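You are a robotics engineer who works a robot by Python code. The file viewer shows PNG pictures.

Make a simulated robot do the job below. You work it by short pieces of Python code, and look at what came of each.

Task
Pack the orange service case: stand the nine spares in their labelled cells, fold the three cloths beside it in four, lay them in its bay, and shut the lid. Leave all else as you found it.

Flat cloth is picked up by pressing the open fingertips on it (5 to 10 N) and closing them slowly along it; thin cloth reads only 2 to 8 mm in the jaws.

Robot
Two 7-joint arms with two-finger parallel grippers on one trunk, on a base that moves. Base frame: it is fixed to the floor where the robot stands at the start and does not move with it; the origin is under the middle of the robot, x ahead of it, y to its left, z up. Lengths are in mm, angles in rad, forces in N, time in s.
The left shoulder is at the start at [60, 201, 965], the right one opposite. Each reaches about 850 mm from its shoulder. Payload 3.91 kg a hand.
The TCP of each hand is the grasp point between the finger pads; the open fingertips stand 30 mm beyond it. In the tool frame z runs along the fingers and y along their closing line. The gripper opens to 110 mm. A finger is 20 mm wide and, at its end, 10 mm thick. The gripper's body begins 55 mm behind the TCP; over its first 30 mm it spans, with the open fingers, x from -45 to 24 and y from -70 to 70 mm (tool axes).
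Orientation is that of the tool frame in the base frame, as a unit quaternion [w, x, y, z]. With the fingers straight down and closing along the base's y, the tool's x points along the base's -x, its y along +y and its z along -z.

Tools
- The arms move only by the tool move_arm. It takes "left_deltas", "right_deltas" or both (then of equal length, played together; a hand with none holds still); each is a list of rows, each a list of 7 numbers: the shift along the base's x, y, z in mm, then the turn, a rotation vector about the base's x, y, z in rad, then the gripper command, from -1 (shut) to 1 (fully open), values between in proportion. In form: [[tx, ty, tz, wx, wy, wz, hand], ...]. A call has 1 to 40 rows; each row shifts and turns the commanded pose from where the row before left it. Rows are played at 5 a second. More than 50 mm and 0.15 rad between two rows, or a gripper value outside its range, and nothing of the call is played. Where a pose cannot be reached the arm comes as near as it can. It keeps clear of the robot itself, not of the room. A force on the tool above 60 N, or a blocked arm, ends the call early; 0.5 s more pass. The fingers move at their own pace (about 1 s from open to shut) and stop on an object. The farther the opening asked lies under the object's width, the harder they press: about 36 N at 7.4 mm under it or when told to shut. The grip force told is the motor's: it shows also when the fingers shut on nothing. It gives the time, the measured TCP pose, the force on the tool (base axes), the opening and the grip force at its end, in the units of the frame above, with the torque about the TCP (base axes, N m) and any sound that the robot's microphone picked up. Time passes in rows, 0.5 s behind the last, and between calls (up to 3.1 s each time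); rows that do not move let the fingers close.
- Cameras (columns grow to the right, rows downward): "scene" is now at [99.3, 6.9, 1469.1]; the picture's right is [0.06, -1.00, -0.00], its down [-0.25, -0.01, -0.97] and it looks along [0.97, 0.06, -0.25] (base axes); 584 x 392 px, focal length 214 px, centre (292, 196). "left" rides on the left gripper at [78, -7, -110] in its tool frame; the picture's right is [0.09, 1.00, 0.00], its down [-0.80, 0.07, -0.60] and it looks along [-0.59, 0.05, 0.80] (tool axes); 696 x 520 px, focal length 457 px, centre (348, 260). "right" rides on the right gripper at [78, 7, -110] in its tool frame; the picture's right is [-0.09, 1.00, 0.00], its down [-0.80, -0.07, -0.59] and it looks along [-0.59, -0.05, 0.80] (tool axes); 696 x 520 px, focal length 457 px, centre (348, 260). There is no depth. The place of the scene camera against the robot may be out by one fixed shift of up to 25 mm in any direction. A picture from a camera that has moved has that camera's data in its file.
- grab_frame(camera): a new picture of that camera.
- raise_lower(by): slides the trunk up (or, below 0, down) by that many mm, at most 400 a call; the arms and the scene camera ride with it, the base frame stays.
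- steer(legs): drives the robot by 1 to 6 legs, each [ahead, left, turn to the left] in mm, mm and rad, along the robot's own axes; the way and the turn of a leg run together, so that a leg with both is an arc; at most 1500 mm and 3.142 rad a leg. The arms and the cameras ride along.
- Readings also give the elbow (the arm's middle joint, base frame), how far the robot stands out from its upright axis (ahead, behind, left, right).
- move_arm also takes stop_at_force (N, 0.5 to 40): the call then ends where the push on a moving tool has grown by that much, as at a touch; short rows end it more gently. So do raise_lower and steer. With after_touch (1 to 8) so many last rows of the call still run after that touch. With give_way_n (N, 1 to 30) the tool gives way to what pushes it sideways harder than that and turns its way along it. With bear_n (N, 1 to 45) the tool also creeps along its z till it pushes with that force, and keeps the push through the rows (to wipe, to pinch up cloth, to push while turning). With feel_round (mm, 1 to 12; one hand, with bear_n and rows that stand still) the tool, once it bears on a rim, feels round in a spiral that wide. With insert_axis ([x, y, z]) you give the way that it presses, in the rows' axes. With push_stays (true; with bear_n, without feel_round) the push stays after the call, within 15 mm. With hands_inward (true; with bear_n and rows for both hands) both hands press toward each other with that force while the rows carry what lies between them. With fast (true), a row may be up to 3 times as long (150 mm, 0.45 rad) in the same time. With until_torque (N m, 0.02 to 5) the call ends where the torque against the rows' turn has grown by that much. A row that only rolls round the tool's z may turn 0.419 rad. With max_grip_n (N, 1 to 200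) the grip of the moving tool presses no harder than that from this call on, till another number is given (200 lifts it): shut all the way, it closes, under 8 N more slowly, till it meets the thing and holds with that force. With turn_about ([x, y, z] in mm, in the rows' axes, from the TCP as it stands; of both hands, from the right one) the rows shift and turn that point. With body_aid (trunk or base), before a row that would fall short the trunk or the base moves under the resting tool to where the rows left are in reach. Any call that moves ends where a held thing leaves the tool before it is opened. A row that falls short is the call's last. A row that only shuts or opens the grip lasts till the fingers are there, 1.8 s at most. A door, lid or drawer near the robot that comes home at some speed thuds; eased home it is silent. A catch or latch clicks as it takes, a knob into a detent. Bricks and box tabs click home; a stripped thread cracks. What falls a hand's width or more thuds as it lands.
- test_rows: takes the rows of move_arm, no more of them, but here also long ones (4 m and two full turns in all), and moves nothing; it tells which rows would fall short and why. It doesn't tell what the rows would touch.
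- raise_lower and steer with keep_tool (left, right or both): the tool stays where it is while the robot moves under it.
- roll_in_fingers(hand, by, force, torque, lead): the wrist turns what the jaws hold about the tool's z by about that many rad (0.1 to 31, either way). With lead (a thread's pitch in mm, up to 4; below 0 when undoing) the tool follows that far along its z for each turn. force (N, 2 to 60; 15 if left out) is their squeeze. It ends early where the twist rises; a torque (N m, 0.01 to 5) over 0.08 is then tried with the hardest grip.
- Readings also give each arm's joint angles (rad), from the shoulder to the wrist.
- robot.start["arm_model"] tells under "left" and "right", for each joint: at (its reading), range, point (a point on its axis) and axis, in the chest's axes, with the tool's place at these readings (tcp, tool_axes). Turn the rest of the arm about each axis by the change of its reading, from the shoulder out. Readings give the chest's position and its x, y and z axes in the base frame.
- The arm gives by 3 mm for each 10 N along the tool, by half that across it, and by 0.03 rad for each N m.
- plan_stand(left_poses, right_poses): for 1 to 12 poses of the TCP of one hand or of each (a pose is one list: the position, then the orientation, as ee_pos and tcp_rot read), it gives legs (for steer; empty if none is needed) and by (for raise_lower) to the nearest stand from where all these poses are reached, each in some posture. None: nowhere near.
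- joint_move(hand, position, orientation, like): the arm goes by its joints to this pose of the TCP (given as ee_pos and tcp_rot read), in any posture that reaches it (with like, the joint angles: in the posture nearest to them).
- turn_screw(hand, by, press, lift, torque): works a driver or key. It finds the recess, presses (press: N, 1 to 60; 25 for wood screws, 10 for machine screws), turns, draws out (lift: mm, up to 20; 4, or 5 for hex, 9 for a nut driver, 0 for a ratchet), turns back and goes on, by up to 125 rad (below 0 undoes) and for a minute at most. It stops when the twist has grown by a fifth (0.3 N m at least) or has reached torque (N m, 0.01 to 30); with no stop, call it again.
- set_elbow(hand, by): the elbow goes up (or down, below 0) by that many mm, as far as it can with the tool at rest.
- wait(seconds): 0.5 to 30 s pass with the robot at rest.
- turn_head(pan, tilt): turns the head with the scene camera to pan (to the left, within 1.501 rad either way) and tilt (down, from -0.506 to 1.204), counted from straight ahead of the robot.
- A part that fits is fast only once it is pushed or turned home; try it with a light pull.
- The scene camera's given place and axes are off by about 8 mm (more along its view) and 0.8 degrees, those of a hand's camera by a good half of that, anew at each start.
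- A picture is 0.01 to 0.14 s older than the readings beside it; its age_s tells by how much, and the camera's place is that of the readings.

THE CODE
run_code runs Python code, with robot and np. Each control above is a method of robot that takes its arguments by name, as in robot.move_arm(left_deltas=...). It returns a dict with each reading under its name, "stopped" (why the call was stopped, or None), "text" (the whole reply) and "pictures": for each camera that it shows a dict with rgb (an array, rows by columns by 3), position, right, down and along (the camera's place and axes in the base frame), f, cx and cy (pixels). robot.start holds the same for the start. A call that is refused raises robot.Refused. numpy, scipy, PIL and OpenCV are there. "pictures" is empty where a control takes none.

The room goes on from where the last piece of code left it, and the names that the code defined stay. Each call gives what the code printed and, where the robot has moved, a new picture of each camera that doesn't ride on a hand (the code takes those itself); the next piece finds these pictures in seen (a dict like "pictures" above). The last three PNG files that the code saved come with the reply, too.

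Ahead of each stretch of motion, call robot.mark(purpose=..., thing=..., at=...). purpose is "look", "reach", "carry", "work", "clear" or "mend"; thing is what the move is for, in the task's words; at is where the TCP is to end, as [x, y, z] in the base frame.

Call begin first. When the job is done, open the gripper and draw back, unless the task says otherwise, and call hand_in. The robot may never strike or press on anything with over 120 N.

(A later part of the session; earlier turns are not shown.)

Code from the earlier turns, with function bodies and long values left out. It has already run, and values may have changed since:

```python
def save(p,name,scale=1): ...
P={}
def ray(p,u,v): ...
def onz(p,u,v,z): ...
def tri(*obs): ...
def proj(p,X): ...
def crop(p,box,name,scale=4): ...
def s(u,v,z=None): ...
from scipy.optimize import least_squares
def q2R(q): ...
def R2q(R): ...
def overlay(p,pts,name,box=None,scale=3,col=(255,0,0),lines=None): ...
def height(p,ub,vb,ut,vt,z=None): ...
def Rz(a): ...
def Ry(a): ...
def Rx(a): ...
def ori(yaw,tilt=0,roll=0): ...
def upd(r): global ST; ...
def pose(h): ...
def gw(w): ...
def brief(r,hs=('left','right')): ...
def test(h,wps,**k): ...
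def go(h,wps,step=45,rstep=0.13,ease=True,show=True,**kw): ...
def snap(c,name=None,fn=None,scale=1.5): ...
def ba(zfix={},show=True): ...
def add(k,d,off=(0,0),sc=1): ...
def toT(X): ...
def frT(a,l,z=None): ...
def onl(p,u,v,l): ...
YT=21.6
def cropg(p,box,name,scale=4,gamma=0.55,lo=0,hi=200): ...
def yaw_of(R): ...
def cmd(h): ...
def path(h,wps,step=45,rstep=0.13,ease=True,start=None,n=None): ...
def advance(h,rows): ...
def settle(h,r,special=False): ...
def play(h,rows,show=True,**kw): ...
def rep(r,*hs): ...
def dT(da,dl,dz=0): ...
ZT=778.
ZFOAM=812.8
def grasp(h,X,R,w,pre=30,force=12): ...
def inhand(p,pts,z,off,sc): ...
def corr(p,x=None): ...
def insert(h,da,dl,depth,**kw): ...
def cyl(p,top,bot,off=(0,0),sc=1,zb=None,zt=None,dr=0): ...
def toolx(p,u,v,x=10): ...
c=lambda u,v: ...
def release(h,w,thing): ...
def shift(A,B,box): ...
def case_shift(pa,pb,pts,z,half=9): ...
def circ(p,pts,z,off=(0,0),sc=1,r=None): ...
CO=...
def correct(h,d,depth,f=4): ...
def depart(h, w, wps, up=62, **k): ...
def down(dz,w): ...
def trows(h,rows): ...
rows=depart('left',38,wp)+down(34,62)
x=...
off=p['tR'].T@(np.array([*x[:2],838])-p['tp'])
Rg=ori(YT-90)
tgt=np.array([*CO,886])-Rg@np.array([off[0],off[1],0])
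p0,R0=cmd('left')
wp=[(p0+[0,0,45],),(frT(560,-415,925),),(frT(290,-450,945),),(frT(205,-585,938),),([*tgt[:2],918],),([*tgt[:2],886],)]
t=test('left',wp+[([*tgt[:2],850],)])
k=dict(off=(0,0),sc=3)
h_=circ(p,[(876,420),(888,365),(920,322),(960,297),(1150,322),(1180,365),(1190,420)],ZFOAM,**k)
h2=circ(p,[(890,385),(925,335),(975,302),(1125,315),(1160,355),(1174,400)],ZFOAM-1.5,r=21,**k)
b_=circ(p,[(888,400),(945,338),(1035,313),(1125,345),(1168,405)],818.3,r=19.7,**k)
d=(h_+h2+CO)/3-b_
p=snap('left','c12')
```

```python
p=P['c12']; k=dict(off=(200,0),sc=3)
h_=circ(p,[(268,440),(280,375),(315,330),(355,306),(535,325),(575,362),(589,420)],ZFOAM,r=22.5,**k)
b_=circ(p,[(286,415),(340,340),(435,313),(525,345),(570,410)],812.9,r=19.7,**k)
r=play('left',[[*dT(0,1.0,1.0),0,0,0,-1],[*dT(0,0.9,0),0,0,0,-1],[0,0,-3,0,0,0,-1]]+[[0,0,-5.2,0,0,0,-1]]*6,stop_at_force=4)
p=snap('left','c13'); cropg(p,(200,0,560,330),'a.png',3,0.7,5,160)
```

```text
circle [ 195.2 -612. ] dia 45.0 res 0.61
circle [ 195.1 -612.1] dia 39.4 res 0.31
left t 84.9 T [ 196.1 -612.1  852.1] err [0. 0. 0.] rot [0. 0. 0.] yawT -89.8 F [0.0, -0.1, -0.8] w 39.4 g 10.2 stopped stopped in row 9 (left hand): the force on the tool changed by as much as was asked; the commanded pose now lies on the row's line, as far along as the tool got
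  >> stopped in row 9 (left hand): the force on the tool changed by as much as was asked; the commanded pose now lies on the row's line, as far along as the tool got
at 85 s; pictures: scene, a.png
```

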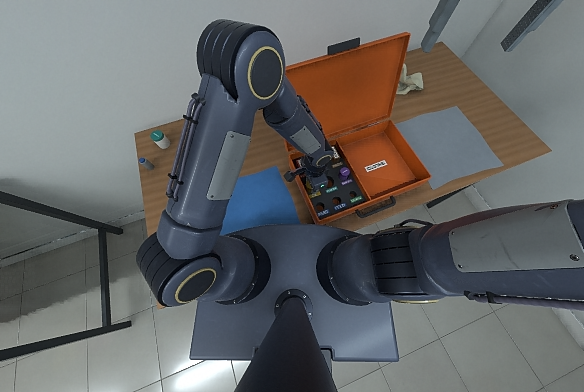

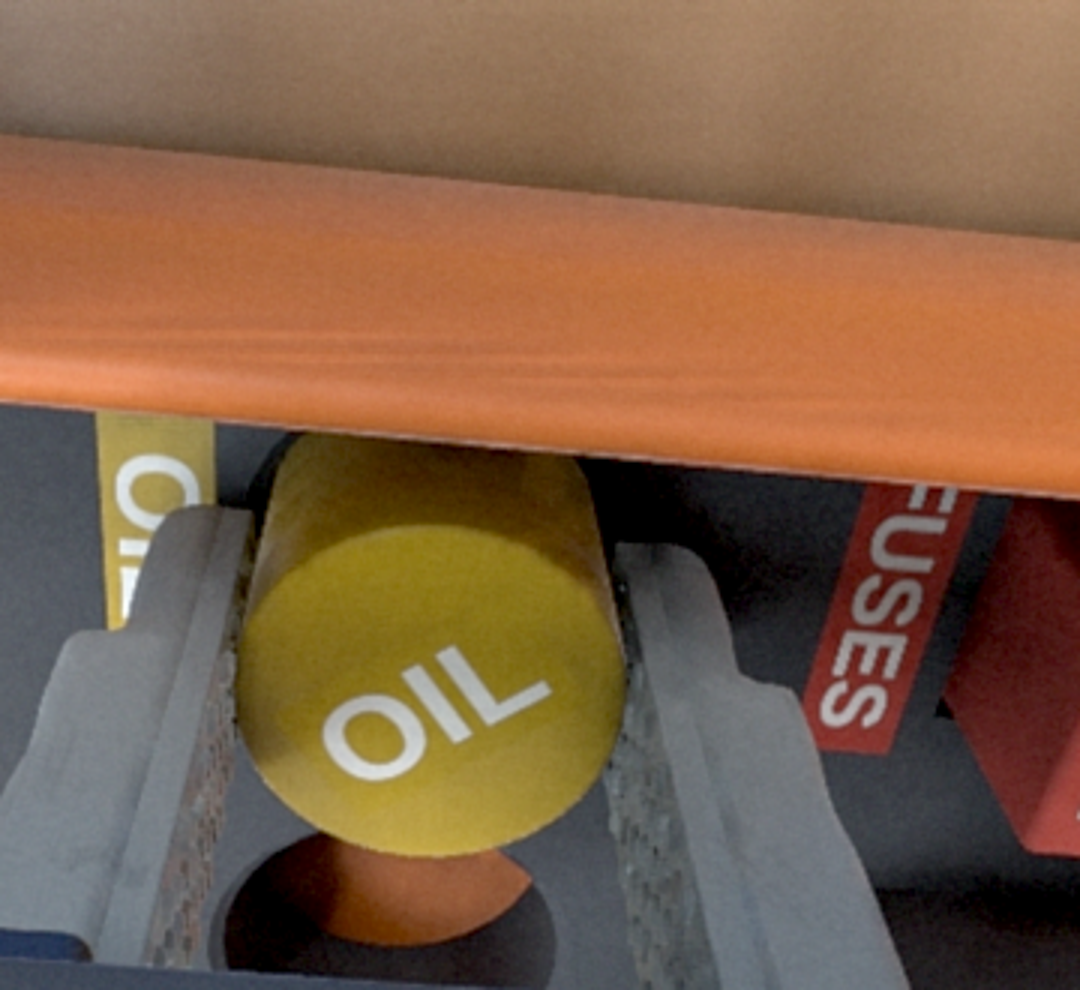

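```python
release('left',48,"OIL bottle")
X=frT(626,-124,846)
robot.mark(purpose="reach",thing="POWDER jar",at=X.round().tolist())
wp=[(frT(215,-560,935),ori(YT-87),54),(frT(520,-215,940),ori(YT-52),72),([*X[:2],915],ori(YT-45),72)]
rows=depart('left',48,wp); t=trows('left',rows+down(69,72)); print(len(rows),t)
if 'every row' in t:
    r=play('left',rows)
    p=snap('left','pow_h'); cropg(p,(0,0,696,330),'a.png',2.2,0.9,0,230); cropg(p,(220,0,480,260),'b.png',5,0.9,0,230)
```

```text
18 every row is in reach
left t 91.0 T [ 626.4 -123.1  914.6] err [ 0.   0.9 -0.4] rot [ 0.1 -0.1 -0. ] yawT -45.0 F [-0.3, -0.6, -0.2] w 71.4 g 0.0 stopped None
at 91 s; pictures: scene, a.png, b.png
```

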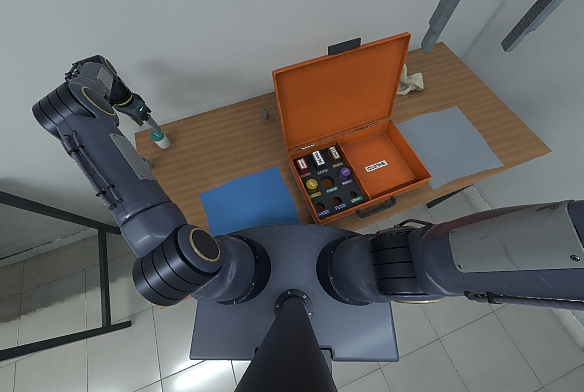

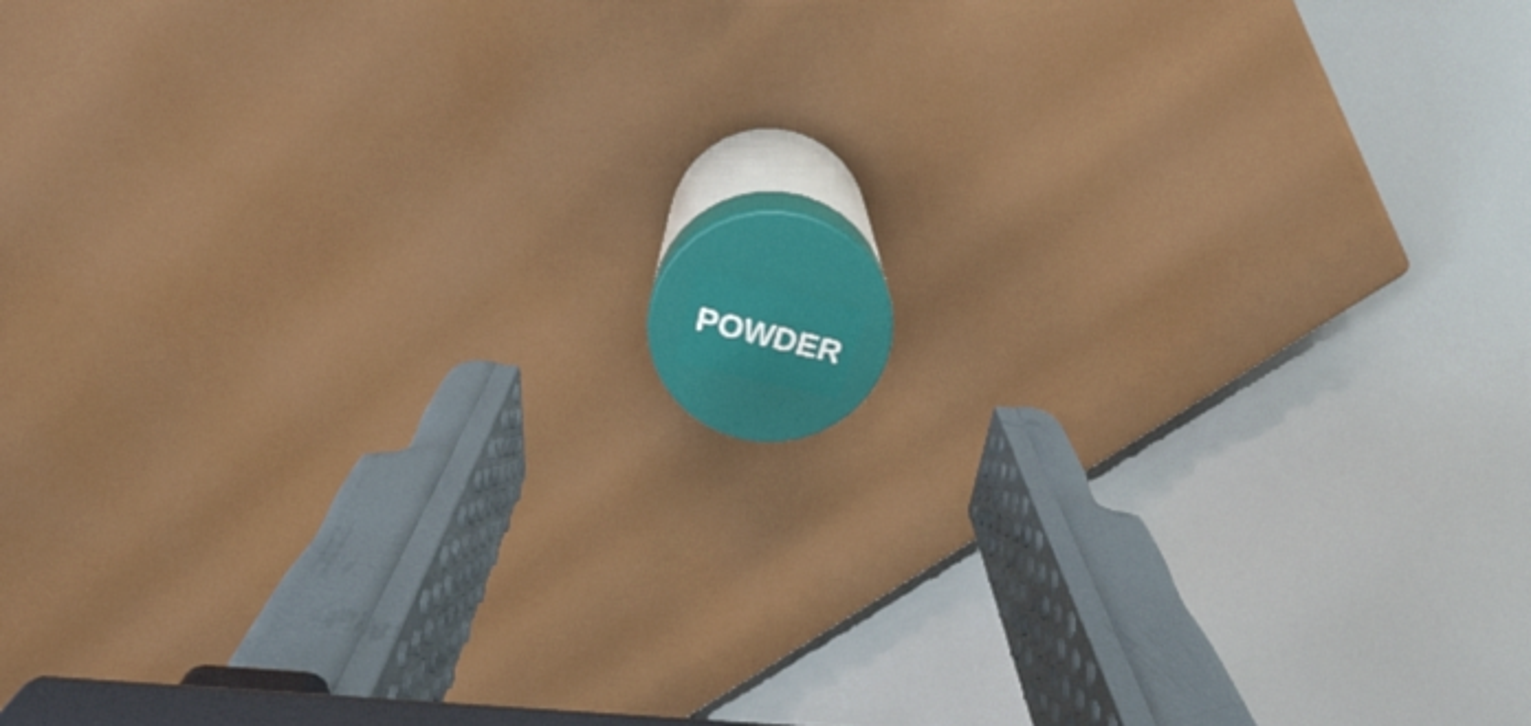

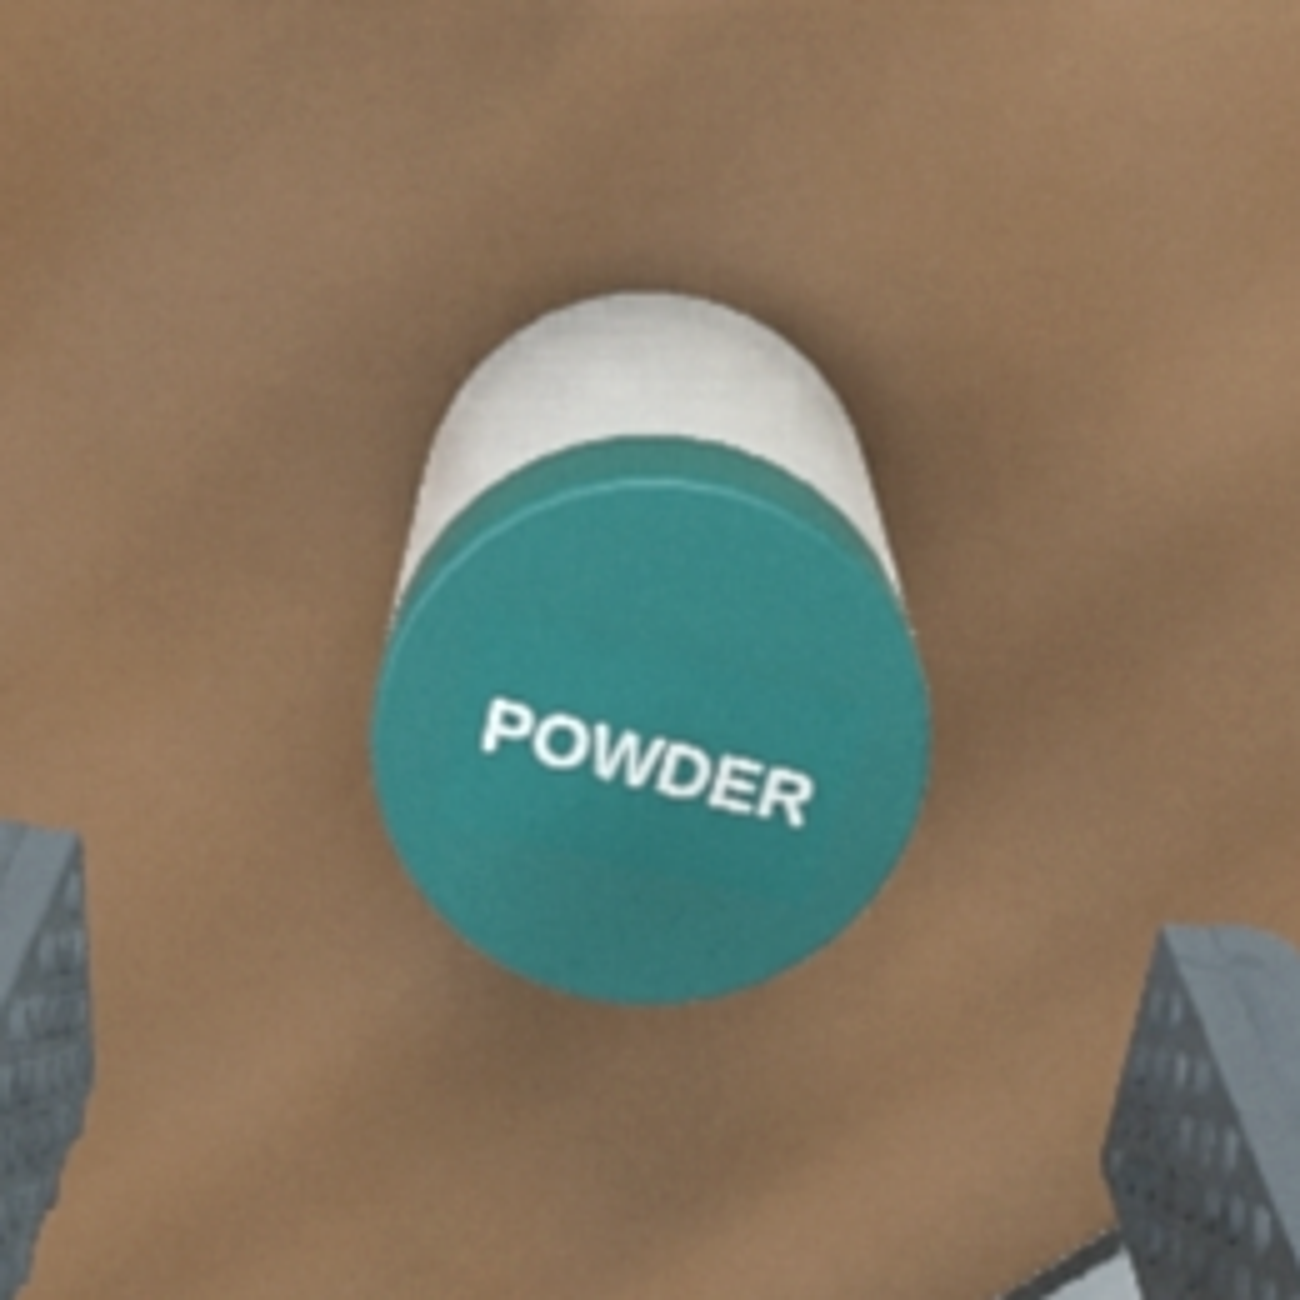

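```python
x=cyl(P['pow_h'],[(371,735),(415,582),(530,503),(655,479),(800,520),(900,620),(932,740),(850,925),(650,1007),(450,925)],[(435,440),(520,335),(645,290),(775,330),(855,425)],(220,0),5)
x=cyl(P['pow_h'],[(371,735),(415,582),(530,503),(655,479),(800,520),(900,620),(932,740),(850,925),(650,1007),(450,925)],[],(220,0),5,zt=838)
print('table corner',toT(onz(corr(P['pow_h']),1411/2.2,268/2.2,ZT)))
r=grasp('left',[*x[:2],846],ori(YT-45),68)
p=snap('left','pow_g'); cropg(p,(220,20,480,330),'a.png',4,0.9,0,230)
```

```text
centre [905.  525.3] [ 629.3 -121.9] dia 47.7 top 838.8 res 0.76
centre [905.3 525. ] [ 629.5 -122.3] dia 47.9 top 838.0 res 0.68
table corner [737.9  -4.3 778. ]
left t 94.2 T [ 630.3 -121.7  845.6] err [ 0.5  0.9 -0.4] rot [-0.3  0.1 -0. ] yawT -45.0 F [-0.2, 0.1, 0.2] w 47.4 g 9.4 stopped None
at 94 s; pictures: scene, a.png
```

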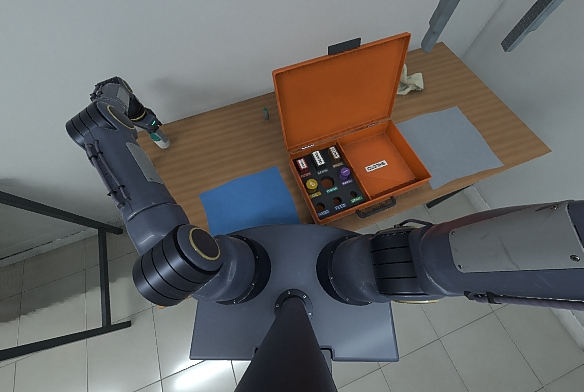

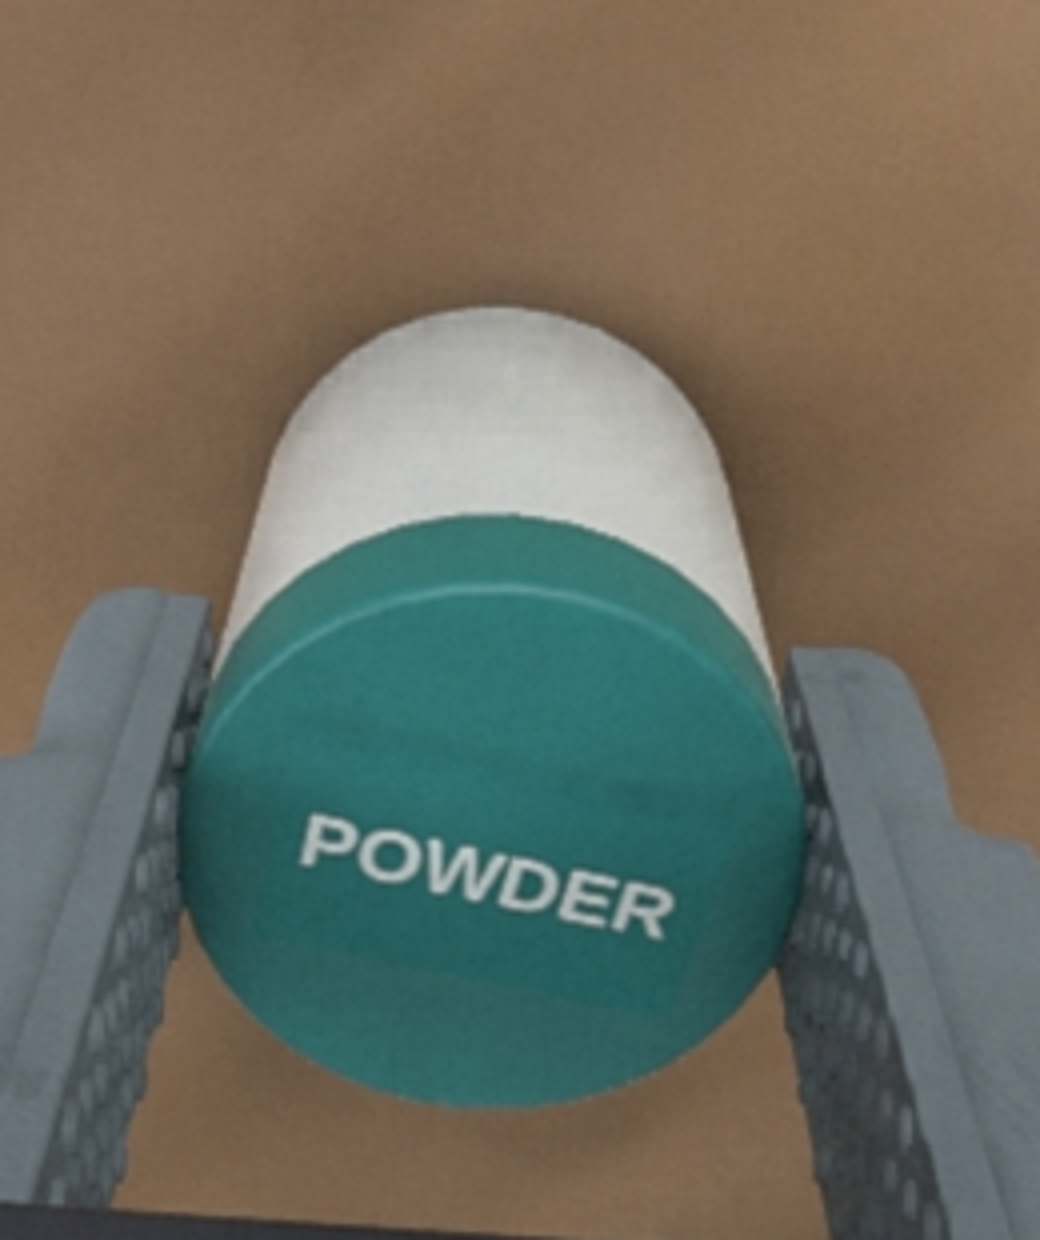

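```python
x=cyl(P['pow_g'],[(181,830),(230,692),(350,610),(500,585),(680,640),(775,735),(808,850),(715,1030),(490,1108),(270,1025)],[(278,450),(360,347),(500,305),(640,347),(715,440)],(220,20),4)
p=P['pow_g']; off=p['tR'].T@(np.array([*x[:2],838])-p['tp']); print(off)
Rg=ori(YT-45); tgt=frT(196.6,-676.5,886)-Rg@np.array([off[0],off[1],0])
robot.mark(purpose="carry",thing="POWDER jar",at=[*tgt[:2],852])
p0,R0=cmd('left')
wp=[(p0+[0,0,45],),(frT(585,-165,930),),(frT(260,-500,945),),(frT(205,-650,940),),([*tgt[:2],918],),([*tgt[:2],886],)]
t=test('left',wp+[([*tgt[:2],850],)]); print(t)
if 'every row' in t:
    r=go('left',wp)
    p=snap('left','c14'); cropg(p,(100,0,616,330),'a.png',3,0.7,5,200)
```

```text
centre [904.7 526.2] [ 629.4 -121. ] dia 46.8 top 839.7 res 0.37
[ 1.13877502 -0.09363662  7.59976395]
every row is in reach
left t 99.2 T [ 197.6 -676.3  885.9] err [-0.2  0.9 -0.1] rot [ 0.2 -0.2 -0. ] yawT -45.0 F [-0.2, -0.2, -0.3] w 47.4 g 9.3 stopped None
at 99 s; pictures: scene, a.png
```

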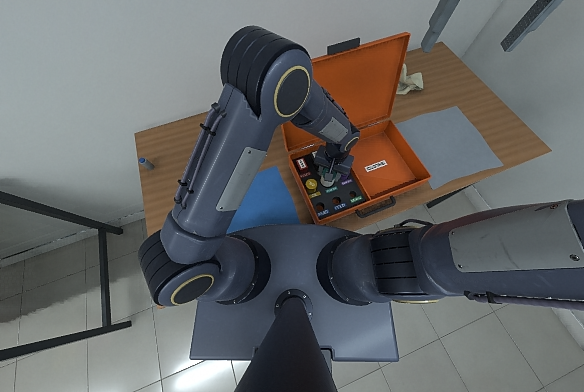

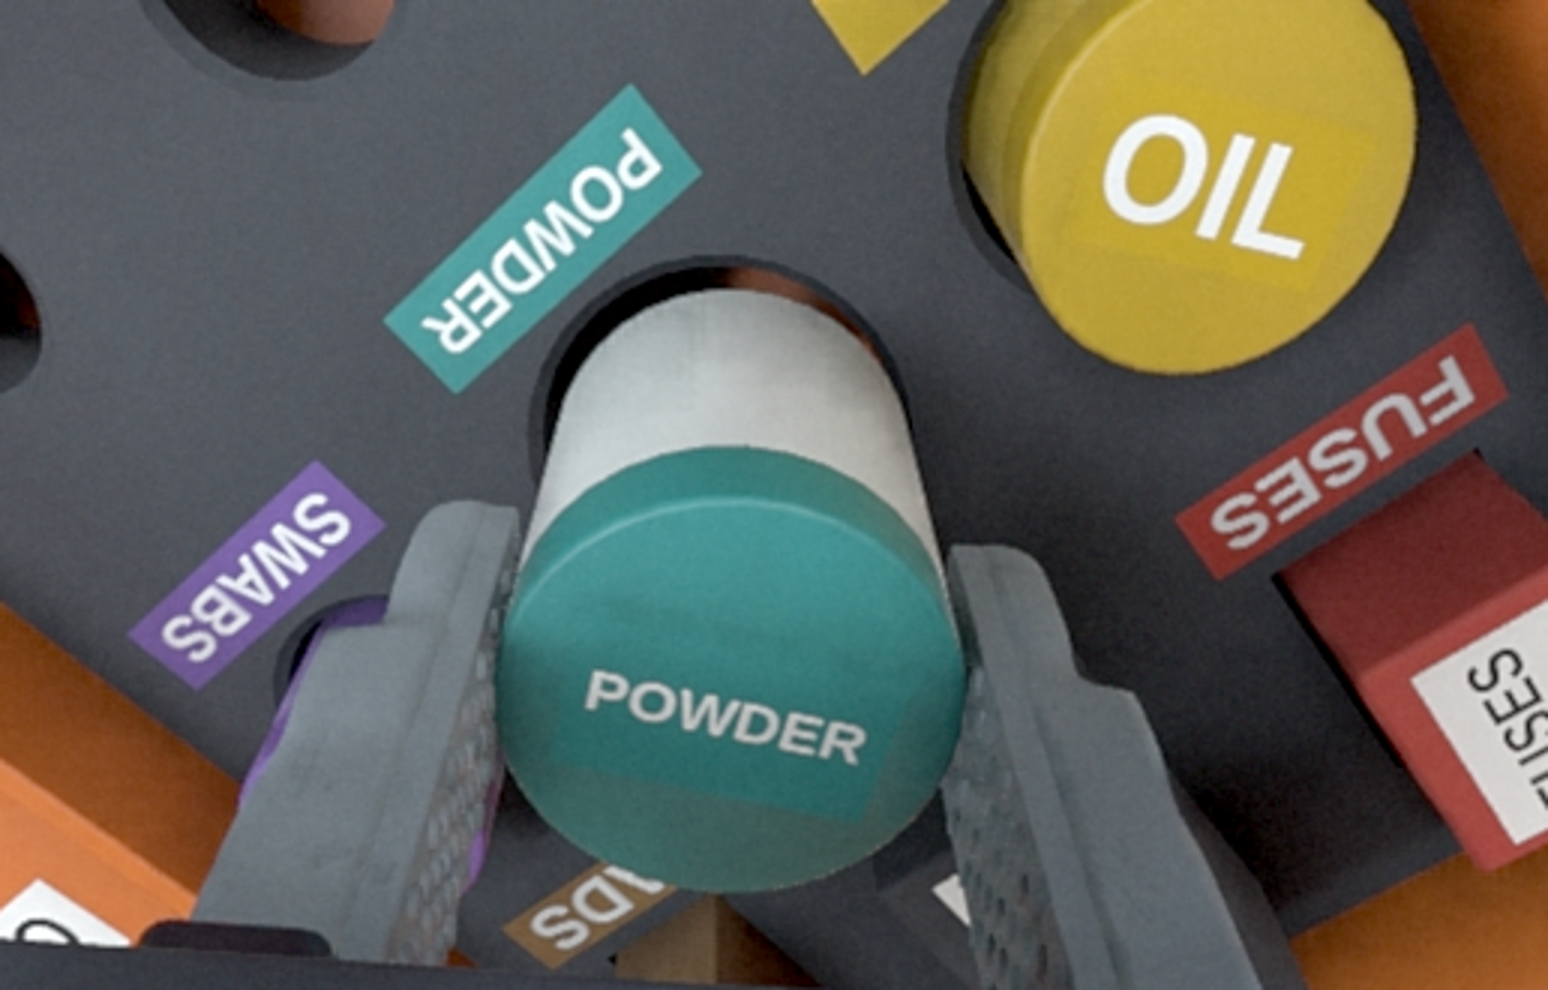

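```python
p=P['c14']; k=dict(off=(100,0),sc=3)
h_=circ(p,[(527,430),(545,360),(610,288),(720,254),(830,288),(890,355),(912,420)],ZFOAM,**k)
h2=circ(p,[(544,420),(562,360),(620,298),(720,266),(825,298),(880,358)],ZFOAM-1,r=24.9,**k)
b_=circ(p,[(565,405),(630,320),(735,288),(840,322),(895,390)],818.3,r=23.5,**k)
print('labels',[toT(onz(corr(p),100+u/3,v/3,ZFOAM)) for u,v in [(197,690),(386,524),(457,394),(703,172),(864,75),(1220,580),(1510,397)]])
obj=pose('left')[0][:2]+(pose('left')[1]@np.array([off[0],off[1],68]))[:2]; print('obj',toT(obj))
```

```text
circle [ 196.7 -677.3] dia 53.7 res 0.13
circle [ 196.7 -676.9] dia 49.8 res 0.16
circle [ 197.2 -675.3] dia 47.0 res 0.22
labels [array([ 174.5, -765.4,  812.8]), array([ 174.2, -721.4,  812.8]), array([ 167.4, -699.4,  812.8]), array([ 167.2, -655.3,  812.8]), array([ 171.2, -633.4,  812.8]), array([ 259.6, -632.9,  812.8]), array([ 259.6, -588.8,  812.8])]
obj [ 197.  -675.4]
at 99 s; pictures: none, as the robot has not moved
```

```python
def insert(h,da,dl,depth,f=4):
    n=int(np.ceil((depth-4)/5))
    rows=[[*dT(da,dl,-0.5),0,0,0,-1],[0,0,-1,0,0,0,-1],[0,0,-2.5,0,0,0,-1]]+[[0,0,-(depth-4)/n,0,0,0,-1]]*n
    return play(h,rows,stop_at_force=f)
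r=insert('left',-0.4,-1.6,38)
p=snap('left','c15'); cropg(p,(200,0,560,330),'a.png',3,0.7,5,200)
```

```text
left t 101.9 T [ 197.6 -677.1  851.6] err [0. 0. 0.] rot [0. 0. 0.] yawT -45.0 F [-0.1, -0.1, -0.5] w 47.4 g 9.7 stopped stopped in row 10 (left hand): the force on the tool changed by as much as was asked; the commanded pose now lies on the row's line, as far along as the tool got
  >> stopped in row 10 (left hand): the force on the tool changed by as much as was asked; the commanded pose now lies on the row's line, as far along as the tool got
at 102 s; pictures: scene, a.png
```

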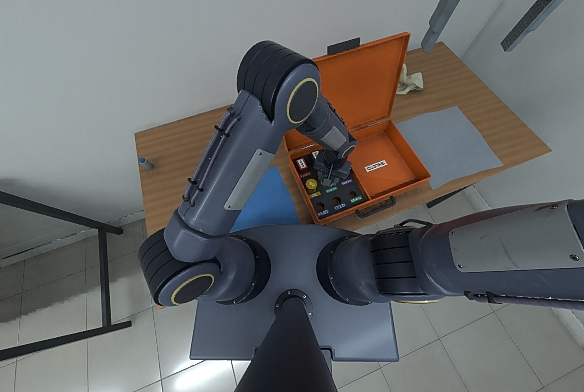

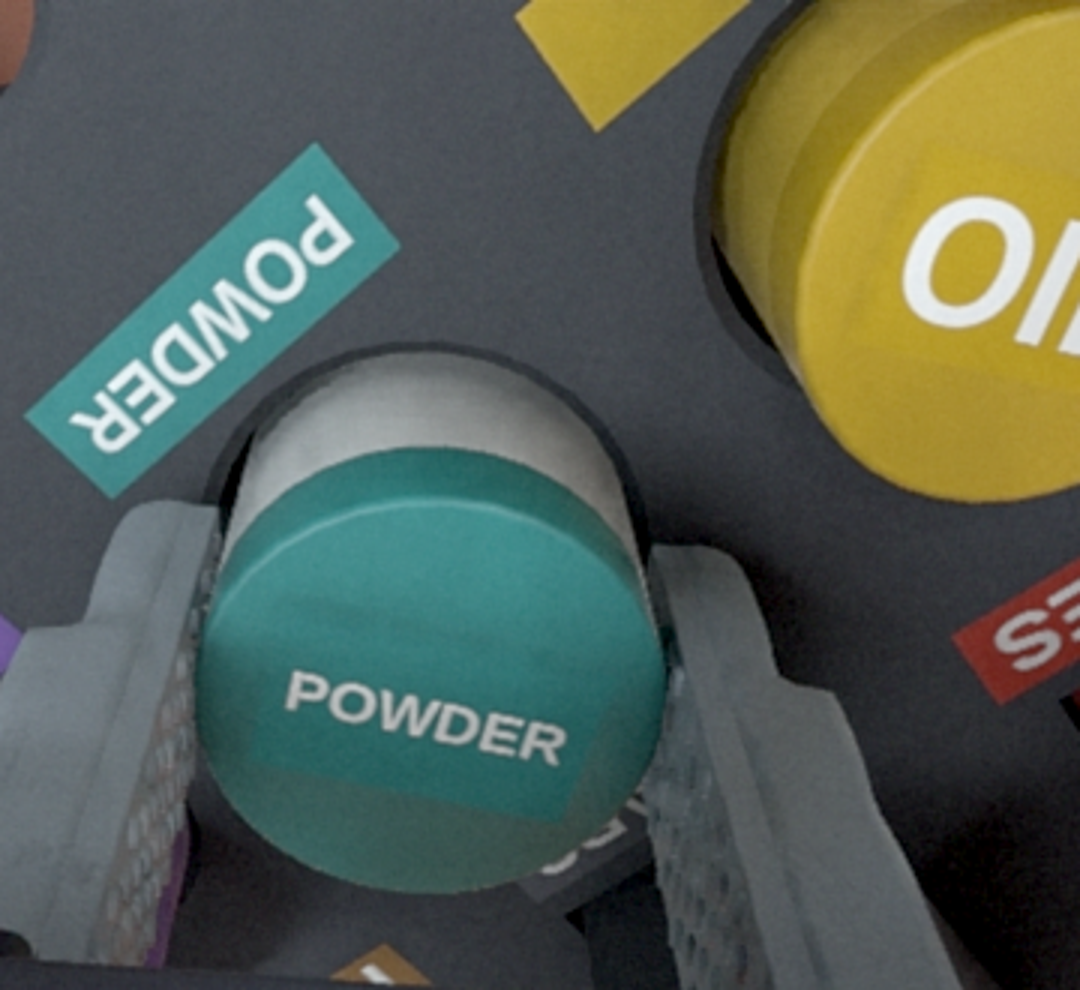

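```python
s4=corr(P['s4'])
print('lid TL',[(toT(x[0]),x[1]) for x in [tri((corr(P['scene0']),290+53/5,200+160/5),(corr(P['s1']),716/2.5,258/2.5),(s4,260+57/4,20+205/4))]])
Rt=ori(YT-90,30)
def tcp_tilt(a,l,z=840): return frT(a,l+10,z)
Xb=tcp_tilt(596,-570); hb=Xb-Rt[:,2]*60+[0,0,10]
p0,R0=cmd('left')
wp=[(frT(205,-620,935),ori(YT-48,2),56),(frT(280,-440,945),ori(YT-65,12),48),(frT(500,-430,930),ori(YT-85,25),44),(hb,Rt,44)]
rows=depart('left',55,wp); print(len(rows),trows('left',rows))
print(test('left',wp+[(Xb,),(hb,),(frT(480,-430,930),),(frT(200,-500,945),),(tcp_tilt(116,-743,930),),(tcp_tilt(116,-743,846),)]))
print(test('left',wp+[(tcp_tilt(531,-635),),(hb,),(frT(480,-430,930),),(frT(200,-500,945),),(tcp_tilt(116,-677,930),),(tcp_tilt(116,-677,846),)]))
print(test('left',[(frT(116,-611,930),ori(YT-90)),(frT(116,-611,850),)]))
```

```text
lid TL [(array([ 450.7, -585.1, 1107.8]), [3.6, 2.1, 3.2])]
17 every row is in reach
every row is in reach
every row is in reach
every row is in reach
at 102 s; pictures: scene
```

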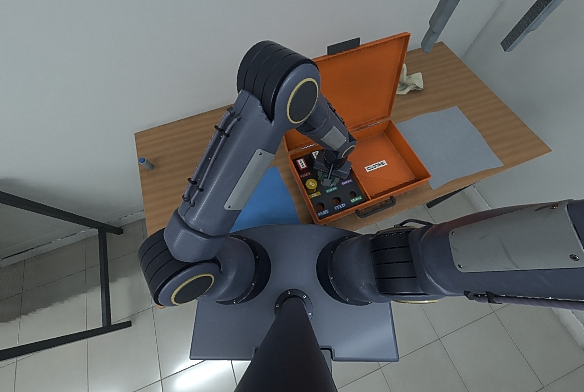

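```python
release('left',55,"POWDER jar")
robot.mark(purpose="reach",thing="BRAKE tube",at=Xb.round().tolist())
rows=depart('left',55,wp)
r=play('left',rows); print(toT(r['left_elbow']))
p=snap('left','br_h'); cropg(p,(0,0,696,330),'a.png',2.2,0.9,0,230)
```

```text
left t 107.2 T [ 594.8 -531.   901.7] err [-0.8 -1.4 -0.3] rot [-0.2  0.1 -0.3] yawT -90.3 F [-0.5, -0.4, -0.3] w 45.3 g 0.2 stopped None
[ 353.9 -260.6 1189. ]
at 107 s; pictures: scene, a.png
```

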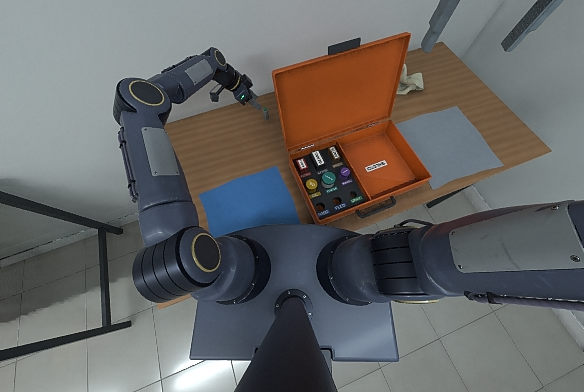

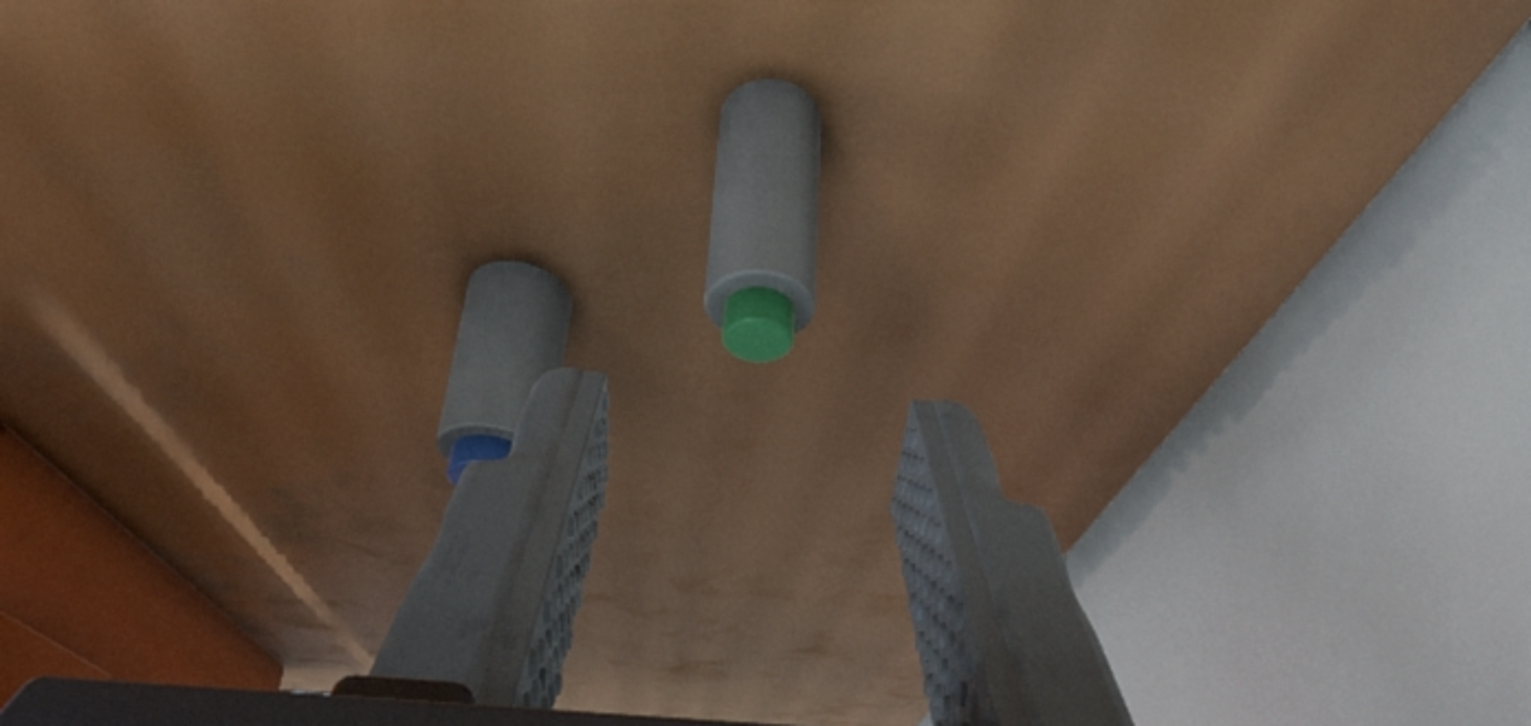

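```python
cropg(P['br_h'],(180,20,400,230),'a.png',6,0.9,10,170)
```

```text
at 107 s; pictures: a.png
```

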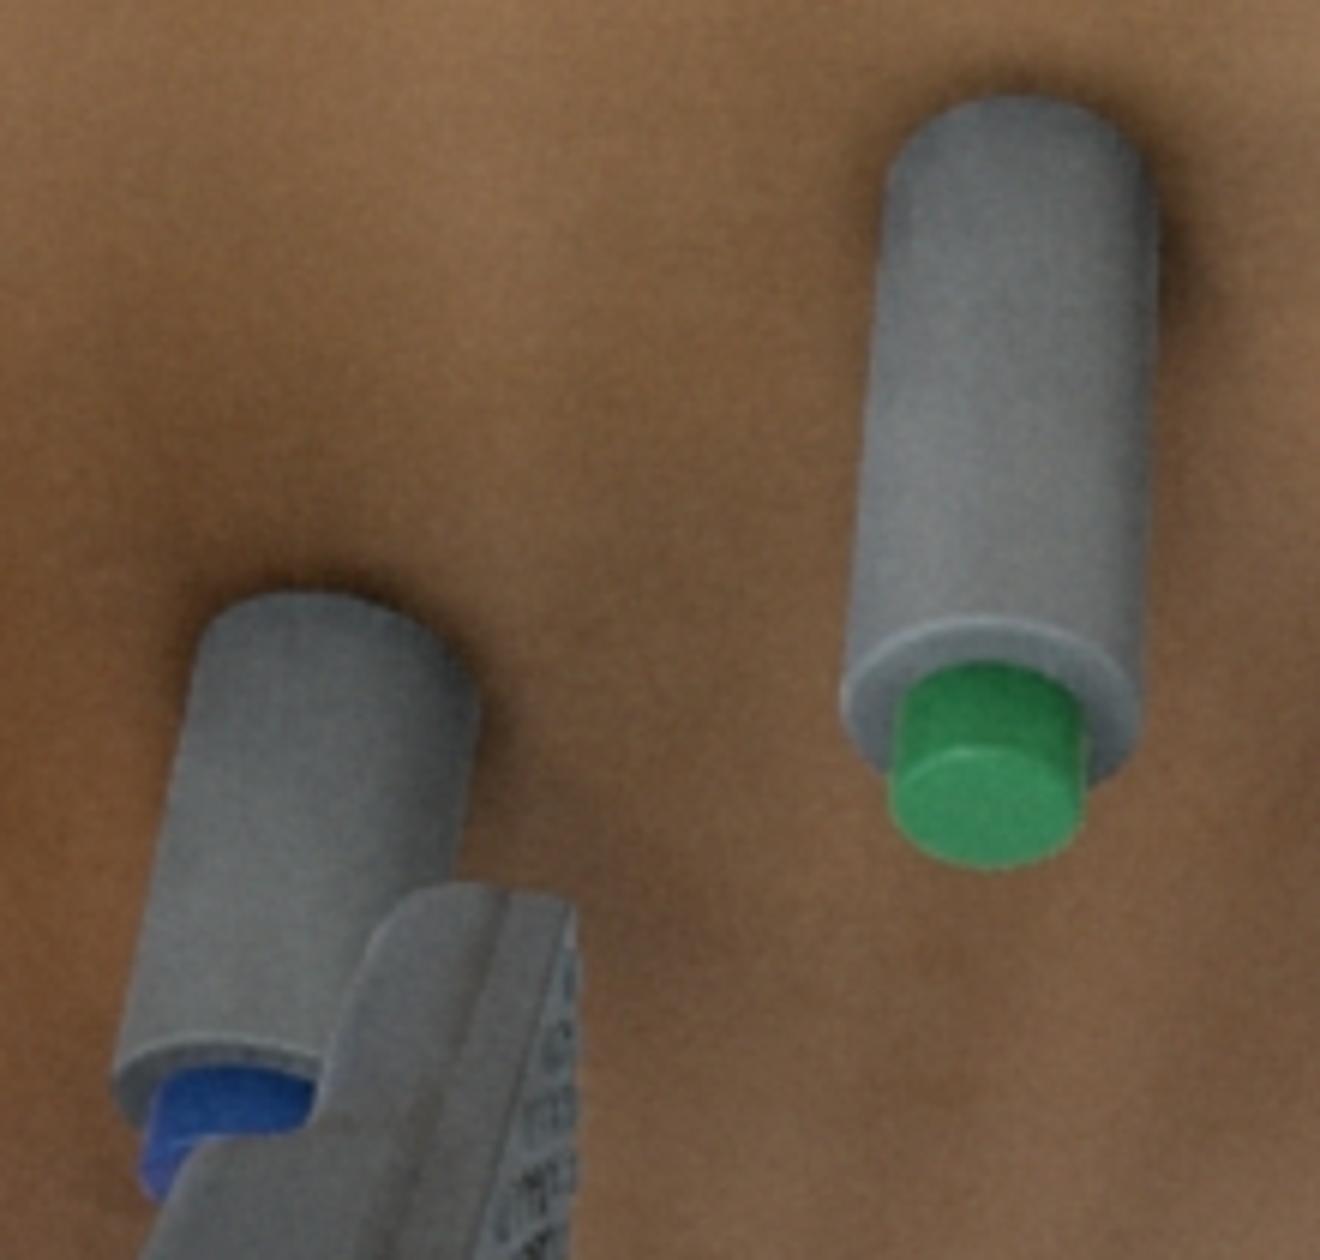

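```python
p=P['br_h']; k=dict(off=(180,20),sc=6)
br=cyl(p,[(841,700),(880,648),(985,618),(1090,650),(1140,722),(1105,780),(870,760)],[(890,170),(935,118),(1020,95),(1110,125),(1155,195)],**k)
cyl(p,[(889,800),(915,762),(985,745),(1060,772),(1083,815),(1050,856),(985,870),(915,845)],[],zt=838,**k)
f2=cyl(p,[(112,1080),(140,1052),(220,1036),(320,1055),(128,1122)],[(205,630),(245,600),(310,591),(400,612),(460,660),(480,710)],**k)
```

```text
centre [1033.4  106.5] [ 594.5 -558.6] dia 20.2 top 839.7 res 6.73
centre [1038.2   95.2] [ 594.8 -570.8] dia 14.1 top 838.0 res 0.26
centre [1004.5    6.9] [ 531.  -640.5] dia 27.8 top 828.6 res 0.2
at 107 s; pictures: none, as the robot has not moved
```

```python
def cyl(p,top,bot,off=(0,0),sc=1,zb=None,zt=None,z0=830):
    pc=corr(p); zb=ZT if zb is None else zb
    f=lambda q,z:onz(pc,off[0]+q[0]/sc,off[1]+q[1]/sc,z)[:2]
    def res(x):
        z=x[3] if zt is None else zt
        return [np.linalg.norm(f(q,z)-x[:2])-x[2] for q in top]+[np.linalg.norm(f(q,zb)-x[:2])-x[2] for q in bot]+[(x[3]-z0)*1e-3]
    c0=np.mean([f(q,z0 if zt is None else zt) for q in top],0)
    s_=least_squares(res,[*c0,12,z0]); x=s_.x
    print('centre',x[:2].round(1),toT(x[:2]),'dia',round(2*x[2],1),'top',round(x[3],1),'res',np.abs(s_.fun).max().round(2)); return x
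br=cyl(p,[(841,700),(880,648),(985,618),(1090,650),(1140,722),(1105,780),(870,760)],[(890,170),(935,118),(1020,95),(1110,125),(1155,195)],**k)
```

```text
centre [1038.8   93.5] [ 594.8 -572.7] dia 21.6 top 828.6 res 0.27
at 107 s; pictures: none, as the robot has not moved
```

```python
Xb=tcp_tilt(594.8,-572.0,840.5)-(pose('left')[0]-cmd('left')[0])*0.5
r=grasp('left',Xb,Rt,42,force=12)
p=snap('left','br_g'); cropg(p,(220,0,480,310),'a.png',4,0.9,10,170)
```

```text
left t 110.6 T [ 594.5 -562.4  840.5] err [-0.5 -1.1 -0.1] rot [-0.2  0.3 -0.3] yawT -90.3 F [-0.6, -0.6, 0.2] w 21.1 g 9.7 stopped None
at 111 s; pictures: scene, a.png
```

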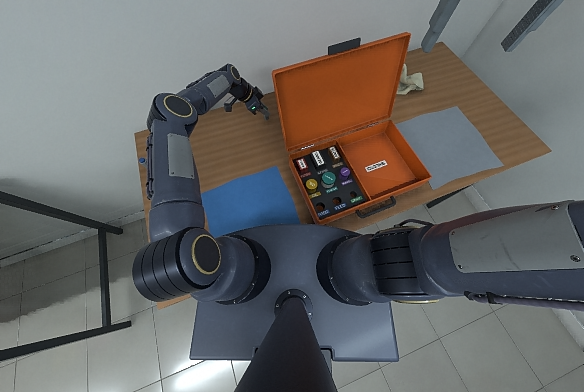

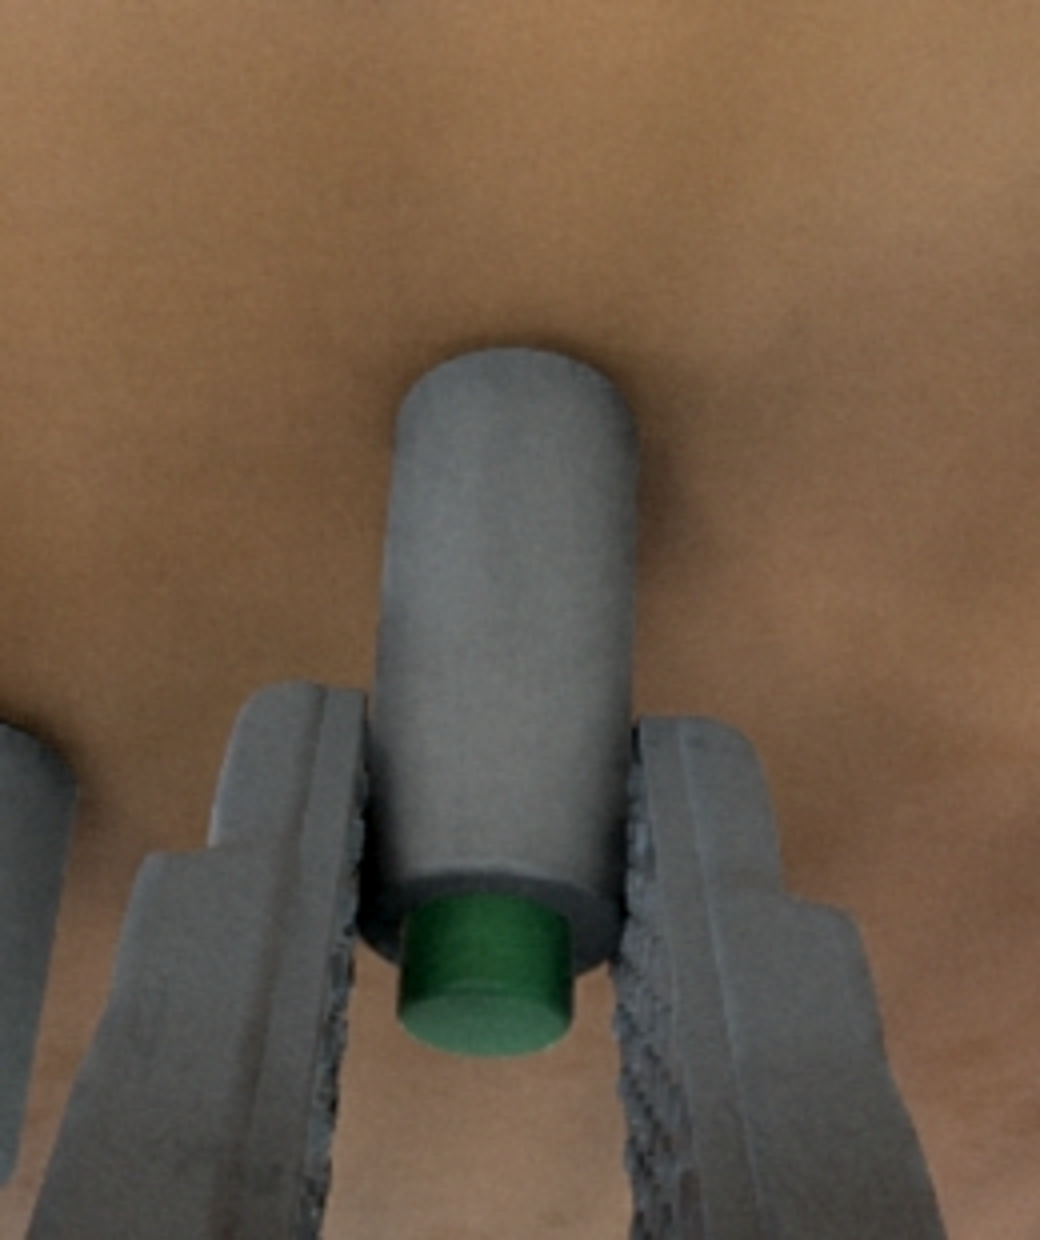

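```python
p=P['br_g']; k=dict(off=(220,0),sc=4)
b_=circ(p,[(399,420),(440,368),(515,346),(595,372),(636,425)],ZT,r=10.6,**k)
t_=circ(p,[(398,1012),(430,995),(488,988),(550,1002),(573,1025),(545,1048),(488,1057),(425,1043)],838,**k)
print(tri((corr(p),220+486/4,1022/4),(corr(P['br_h']),180+986/6,20+808/6)))
offw=b_-p['tp'][:2]; print(offw)
tgt=np.array([*(frT(116.4,-743)-offw),880.])
robot.mark(purpose="carry",thing="BRAKE tube",at=[*tgt[:2],846])
p0,R0=cmd('left')
wp=[(p0+[0,0,35],),(frT(585,-500,905),),(frT(480,-430,930),),(frT(260,-460,945),),(frT(130,-640,940),),(frT(117,-720,930),),([*tgt[:2],910],),(tgt,)]
t=test('left',wp+[([*tgt[:2],846],)]); print(t)
if 'every row' in t:
    r=go('left',wp)
    p=snap('left','c16'); cropg(p,(150,0,570,330),'a.png',3.5,0.7,5,170)
```

```text
circle [ 594.1 -572.4] dia 21.2 res 0.3
circle [ 594.4 -570.5] dia 13.1 res 0.3
(array([1038.2,   94.7,  837.5]), [0.2, 0.2])
[ 3.30173258 -9.5125903 ]
every row is in reach
left t 115.7 T [ 116.5 -733.1  880. ] err [-0.2 -0.2  0. ] rot [ 0.2  0.2 -0. ] yawT -90.0 F [-0.3, -0.5, 0.1] w 21.1 g 10.3 stopped None
at 116 s; pictures: scene, a.png
```

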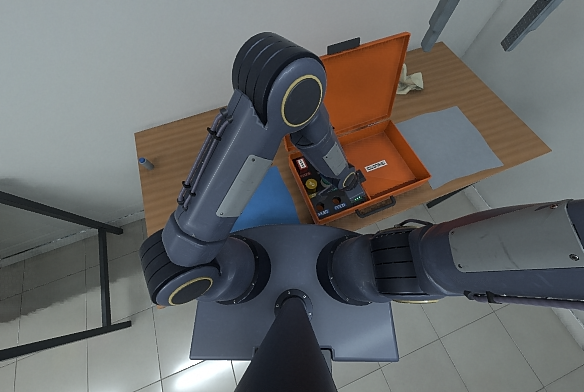

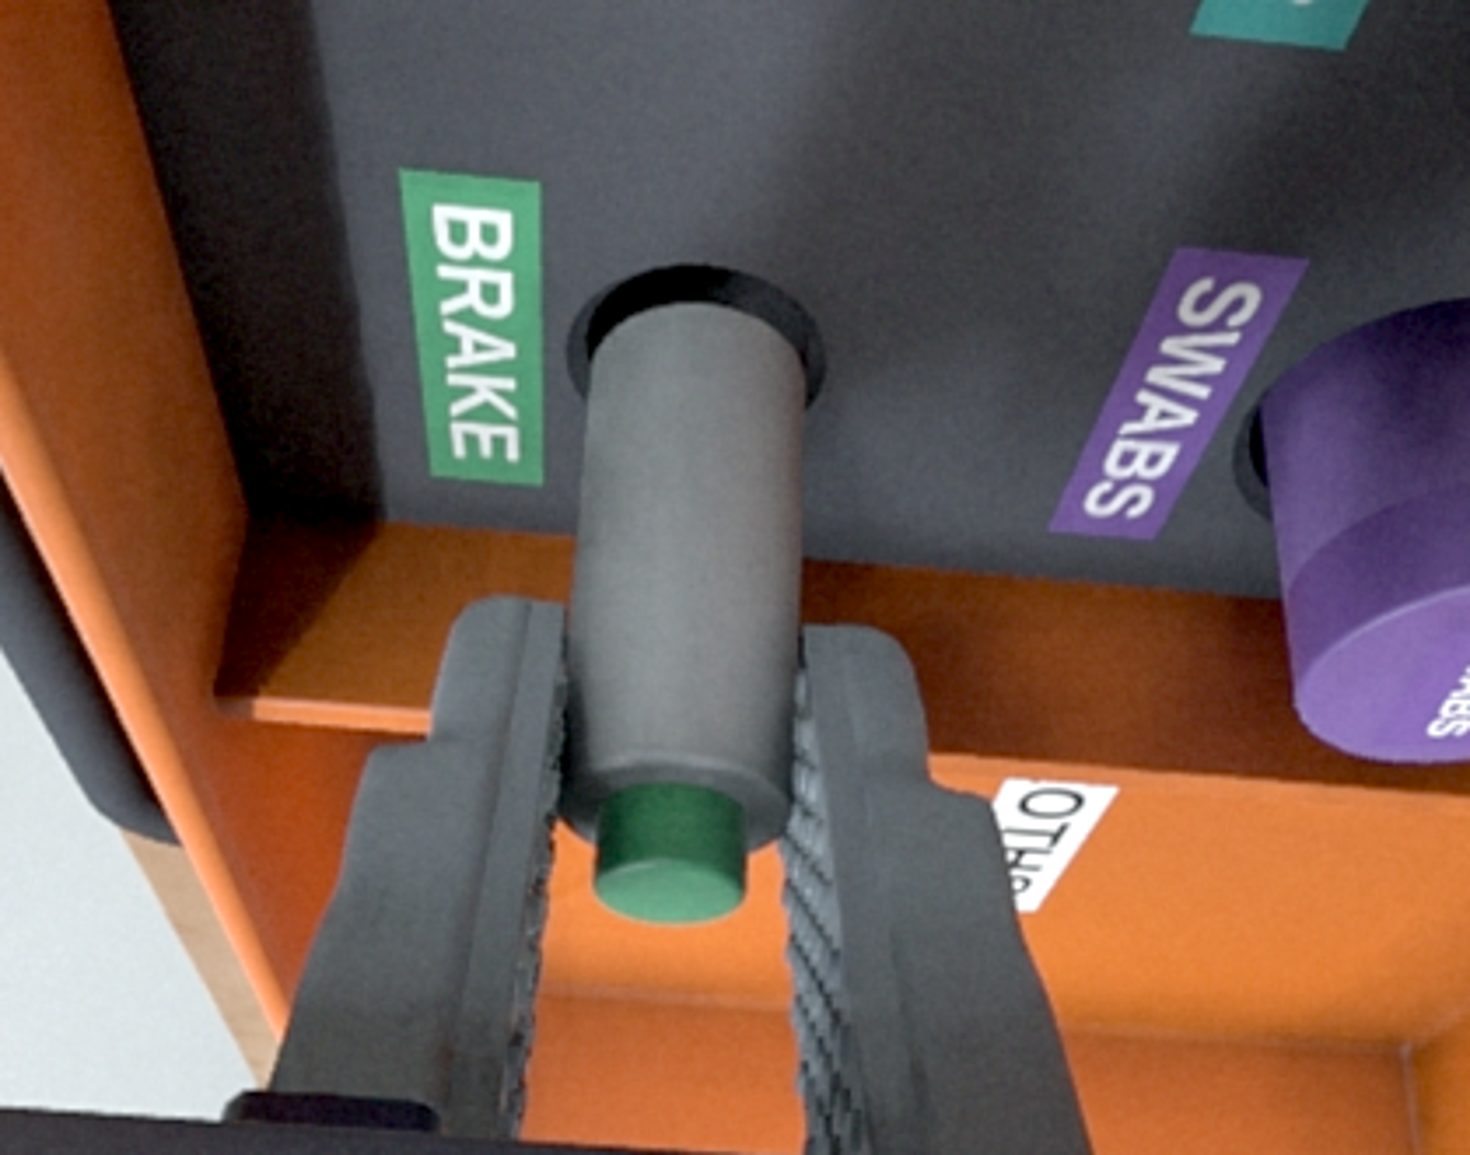

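```python
p=P['c16']; k=dict(off=(150,0),sc=3.5)
h_=circ(p,[(568,345),(590,300),(640,270),(695,262),(765,278),(810,320),(826,365),(810,402),(582,392)],ZFOAM,**k)
b_=circ(p,[(592,365),(630,320),(695,302),(765,324),(802,372)],817.5,r=10.6,**k)
print('label',[toT(onz(corr(p),150+u/3.5,v/3.5,ZFOAM)) for u,v in [(399,169),(541,182),(542,486),(432,476),(1310,260),(1157,540)]])
print(toT(h_)-toT(b_))
```

```text
circle [ 116.2 -745.3] dia 27.4 res 0.27
circle [ 116.3 -742.7] dia 21.2 res 0.42
label [array([  86.4, -723.9,  812.8]), array([  99.7, -723.8,  812.8]), array([  99.7, -768.4,  812.8]), array([  86.6, -768.4,  812.8]), array([ 174.1, -723.7,  812.8]), array([ 174.8, -768. ,  812.8])]
[-0.1 -2.6]
at 116 s; pictures: none, as the robot has not moved
```

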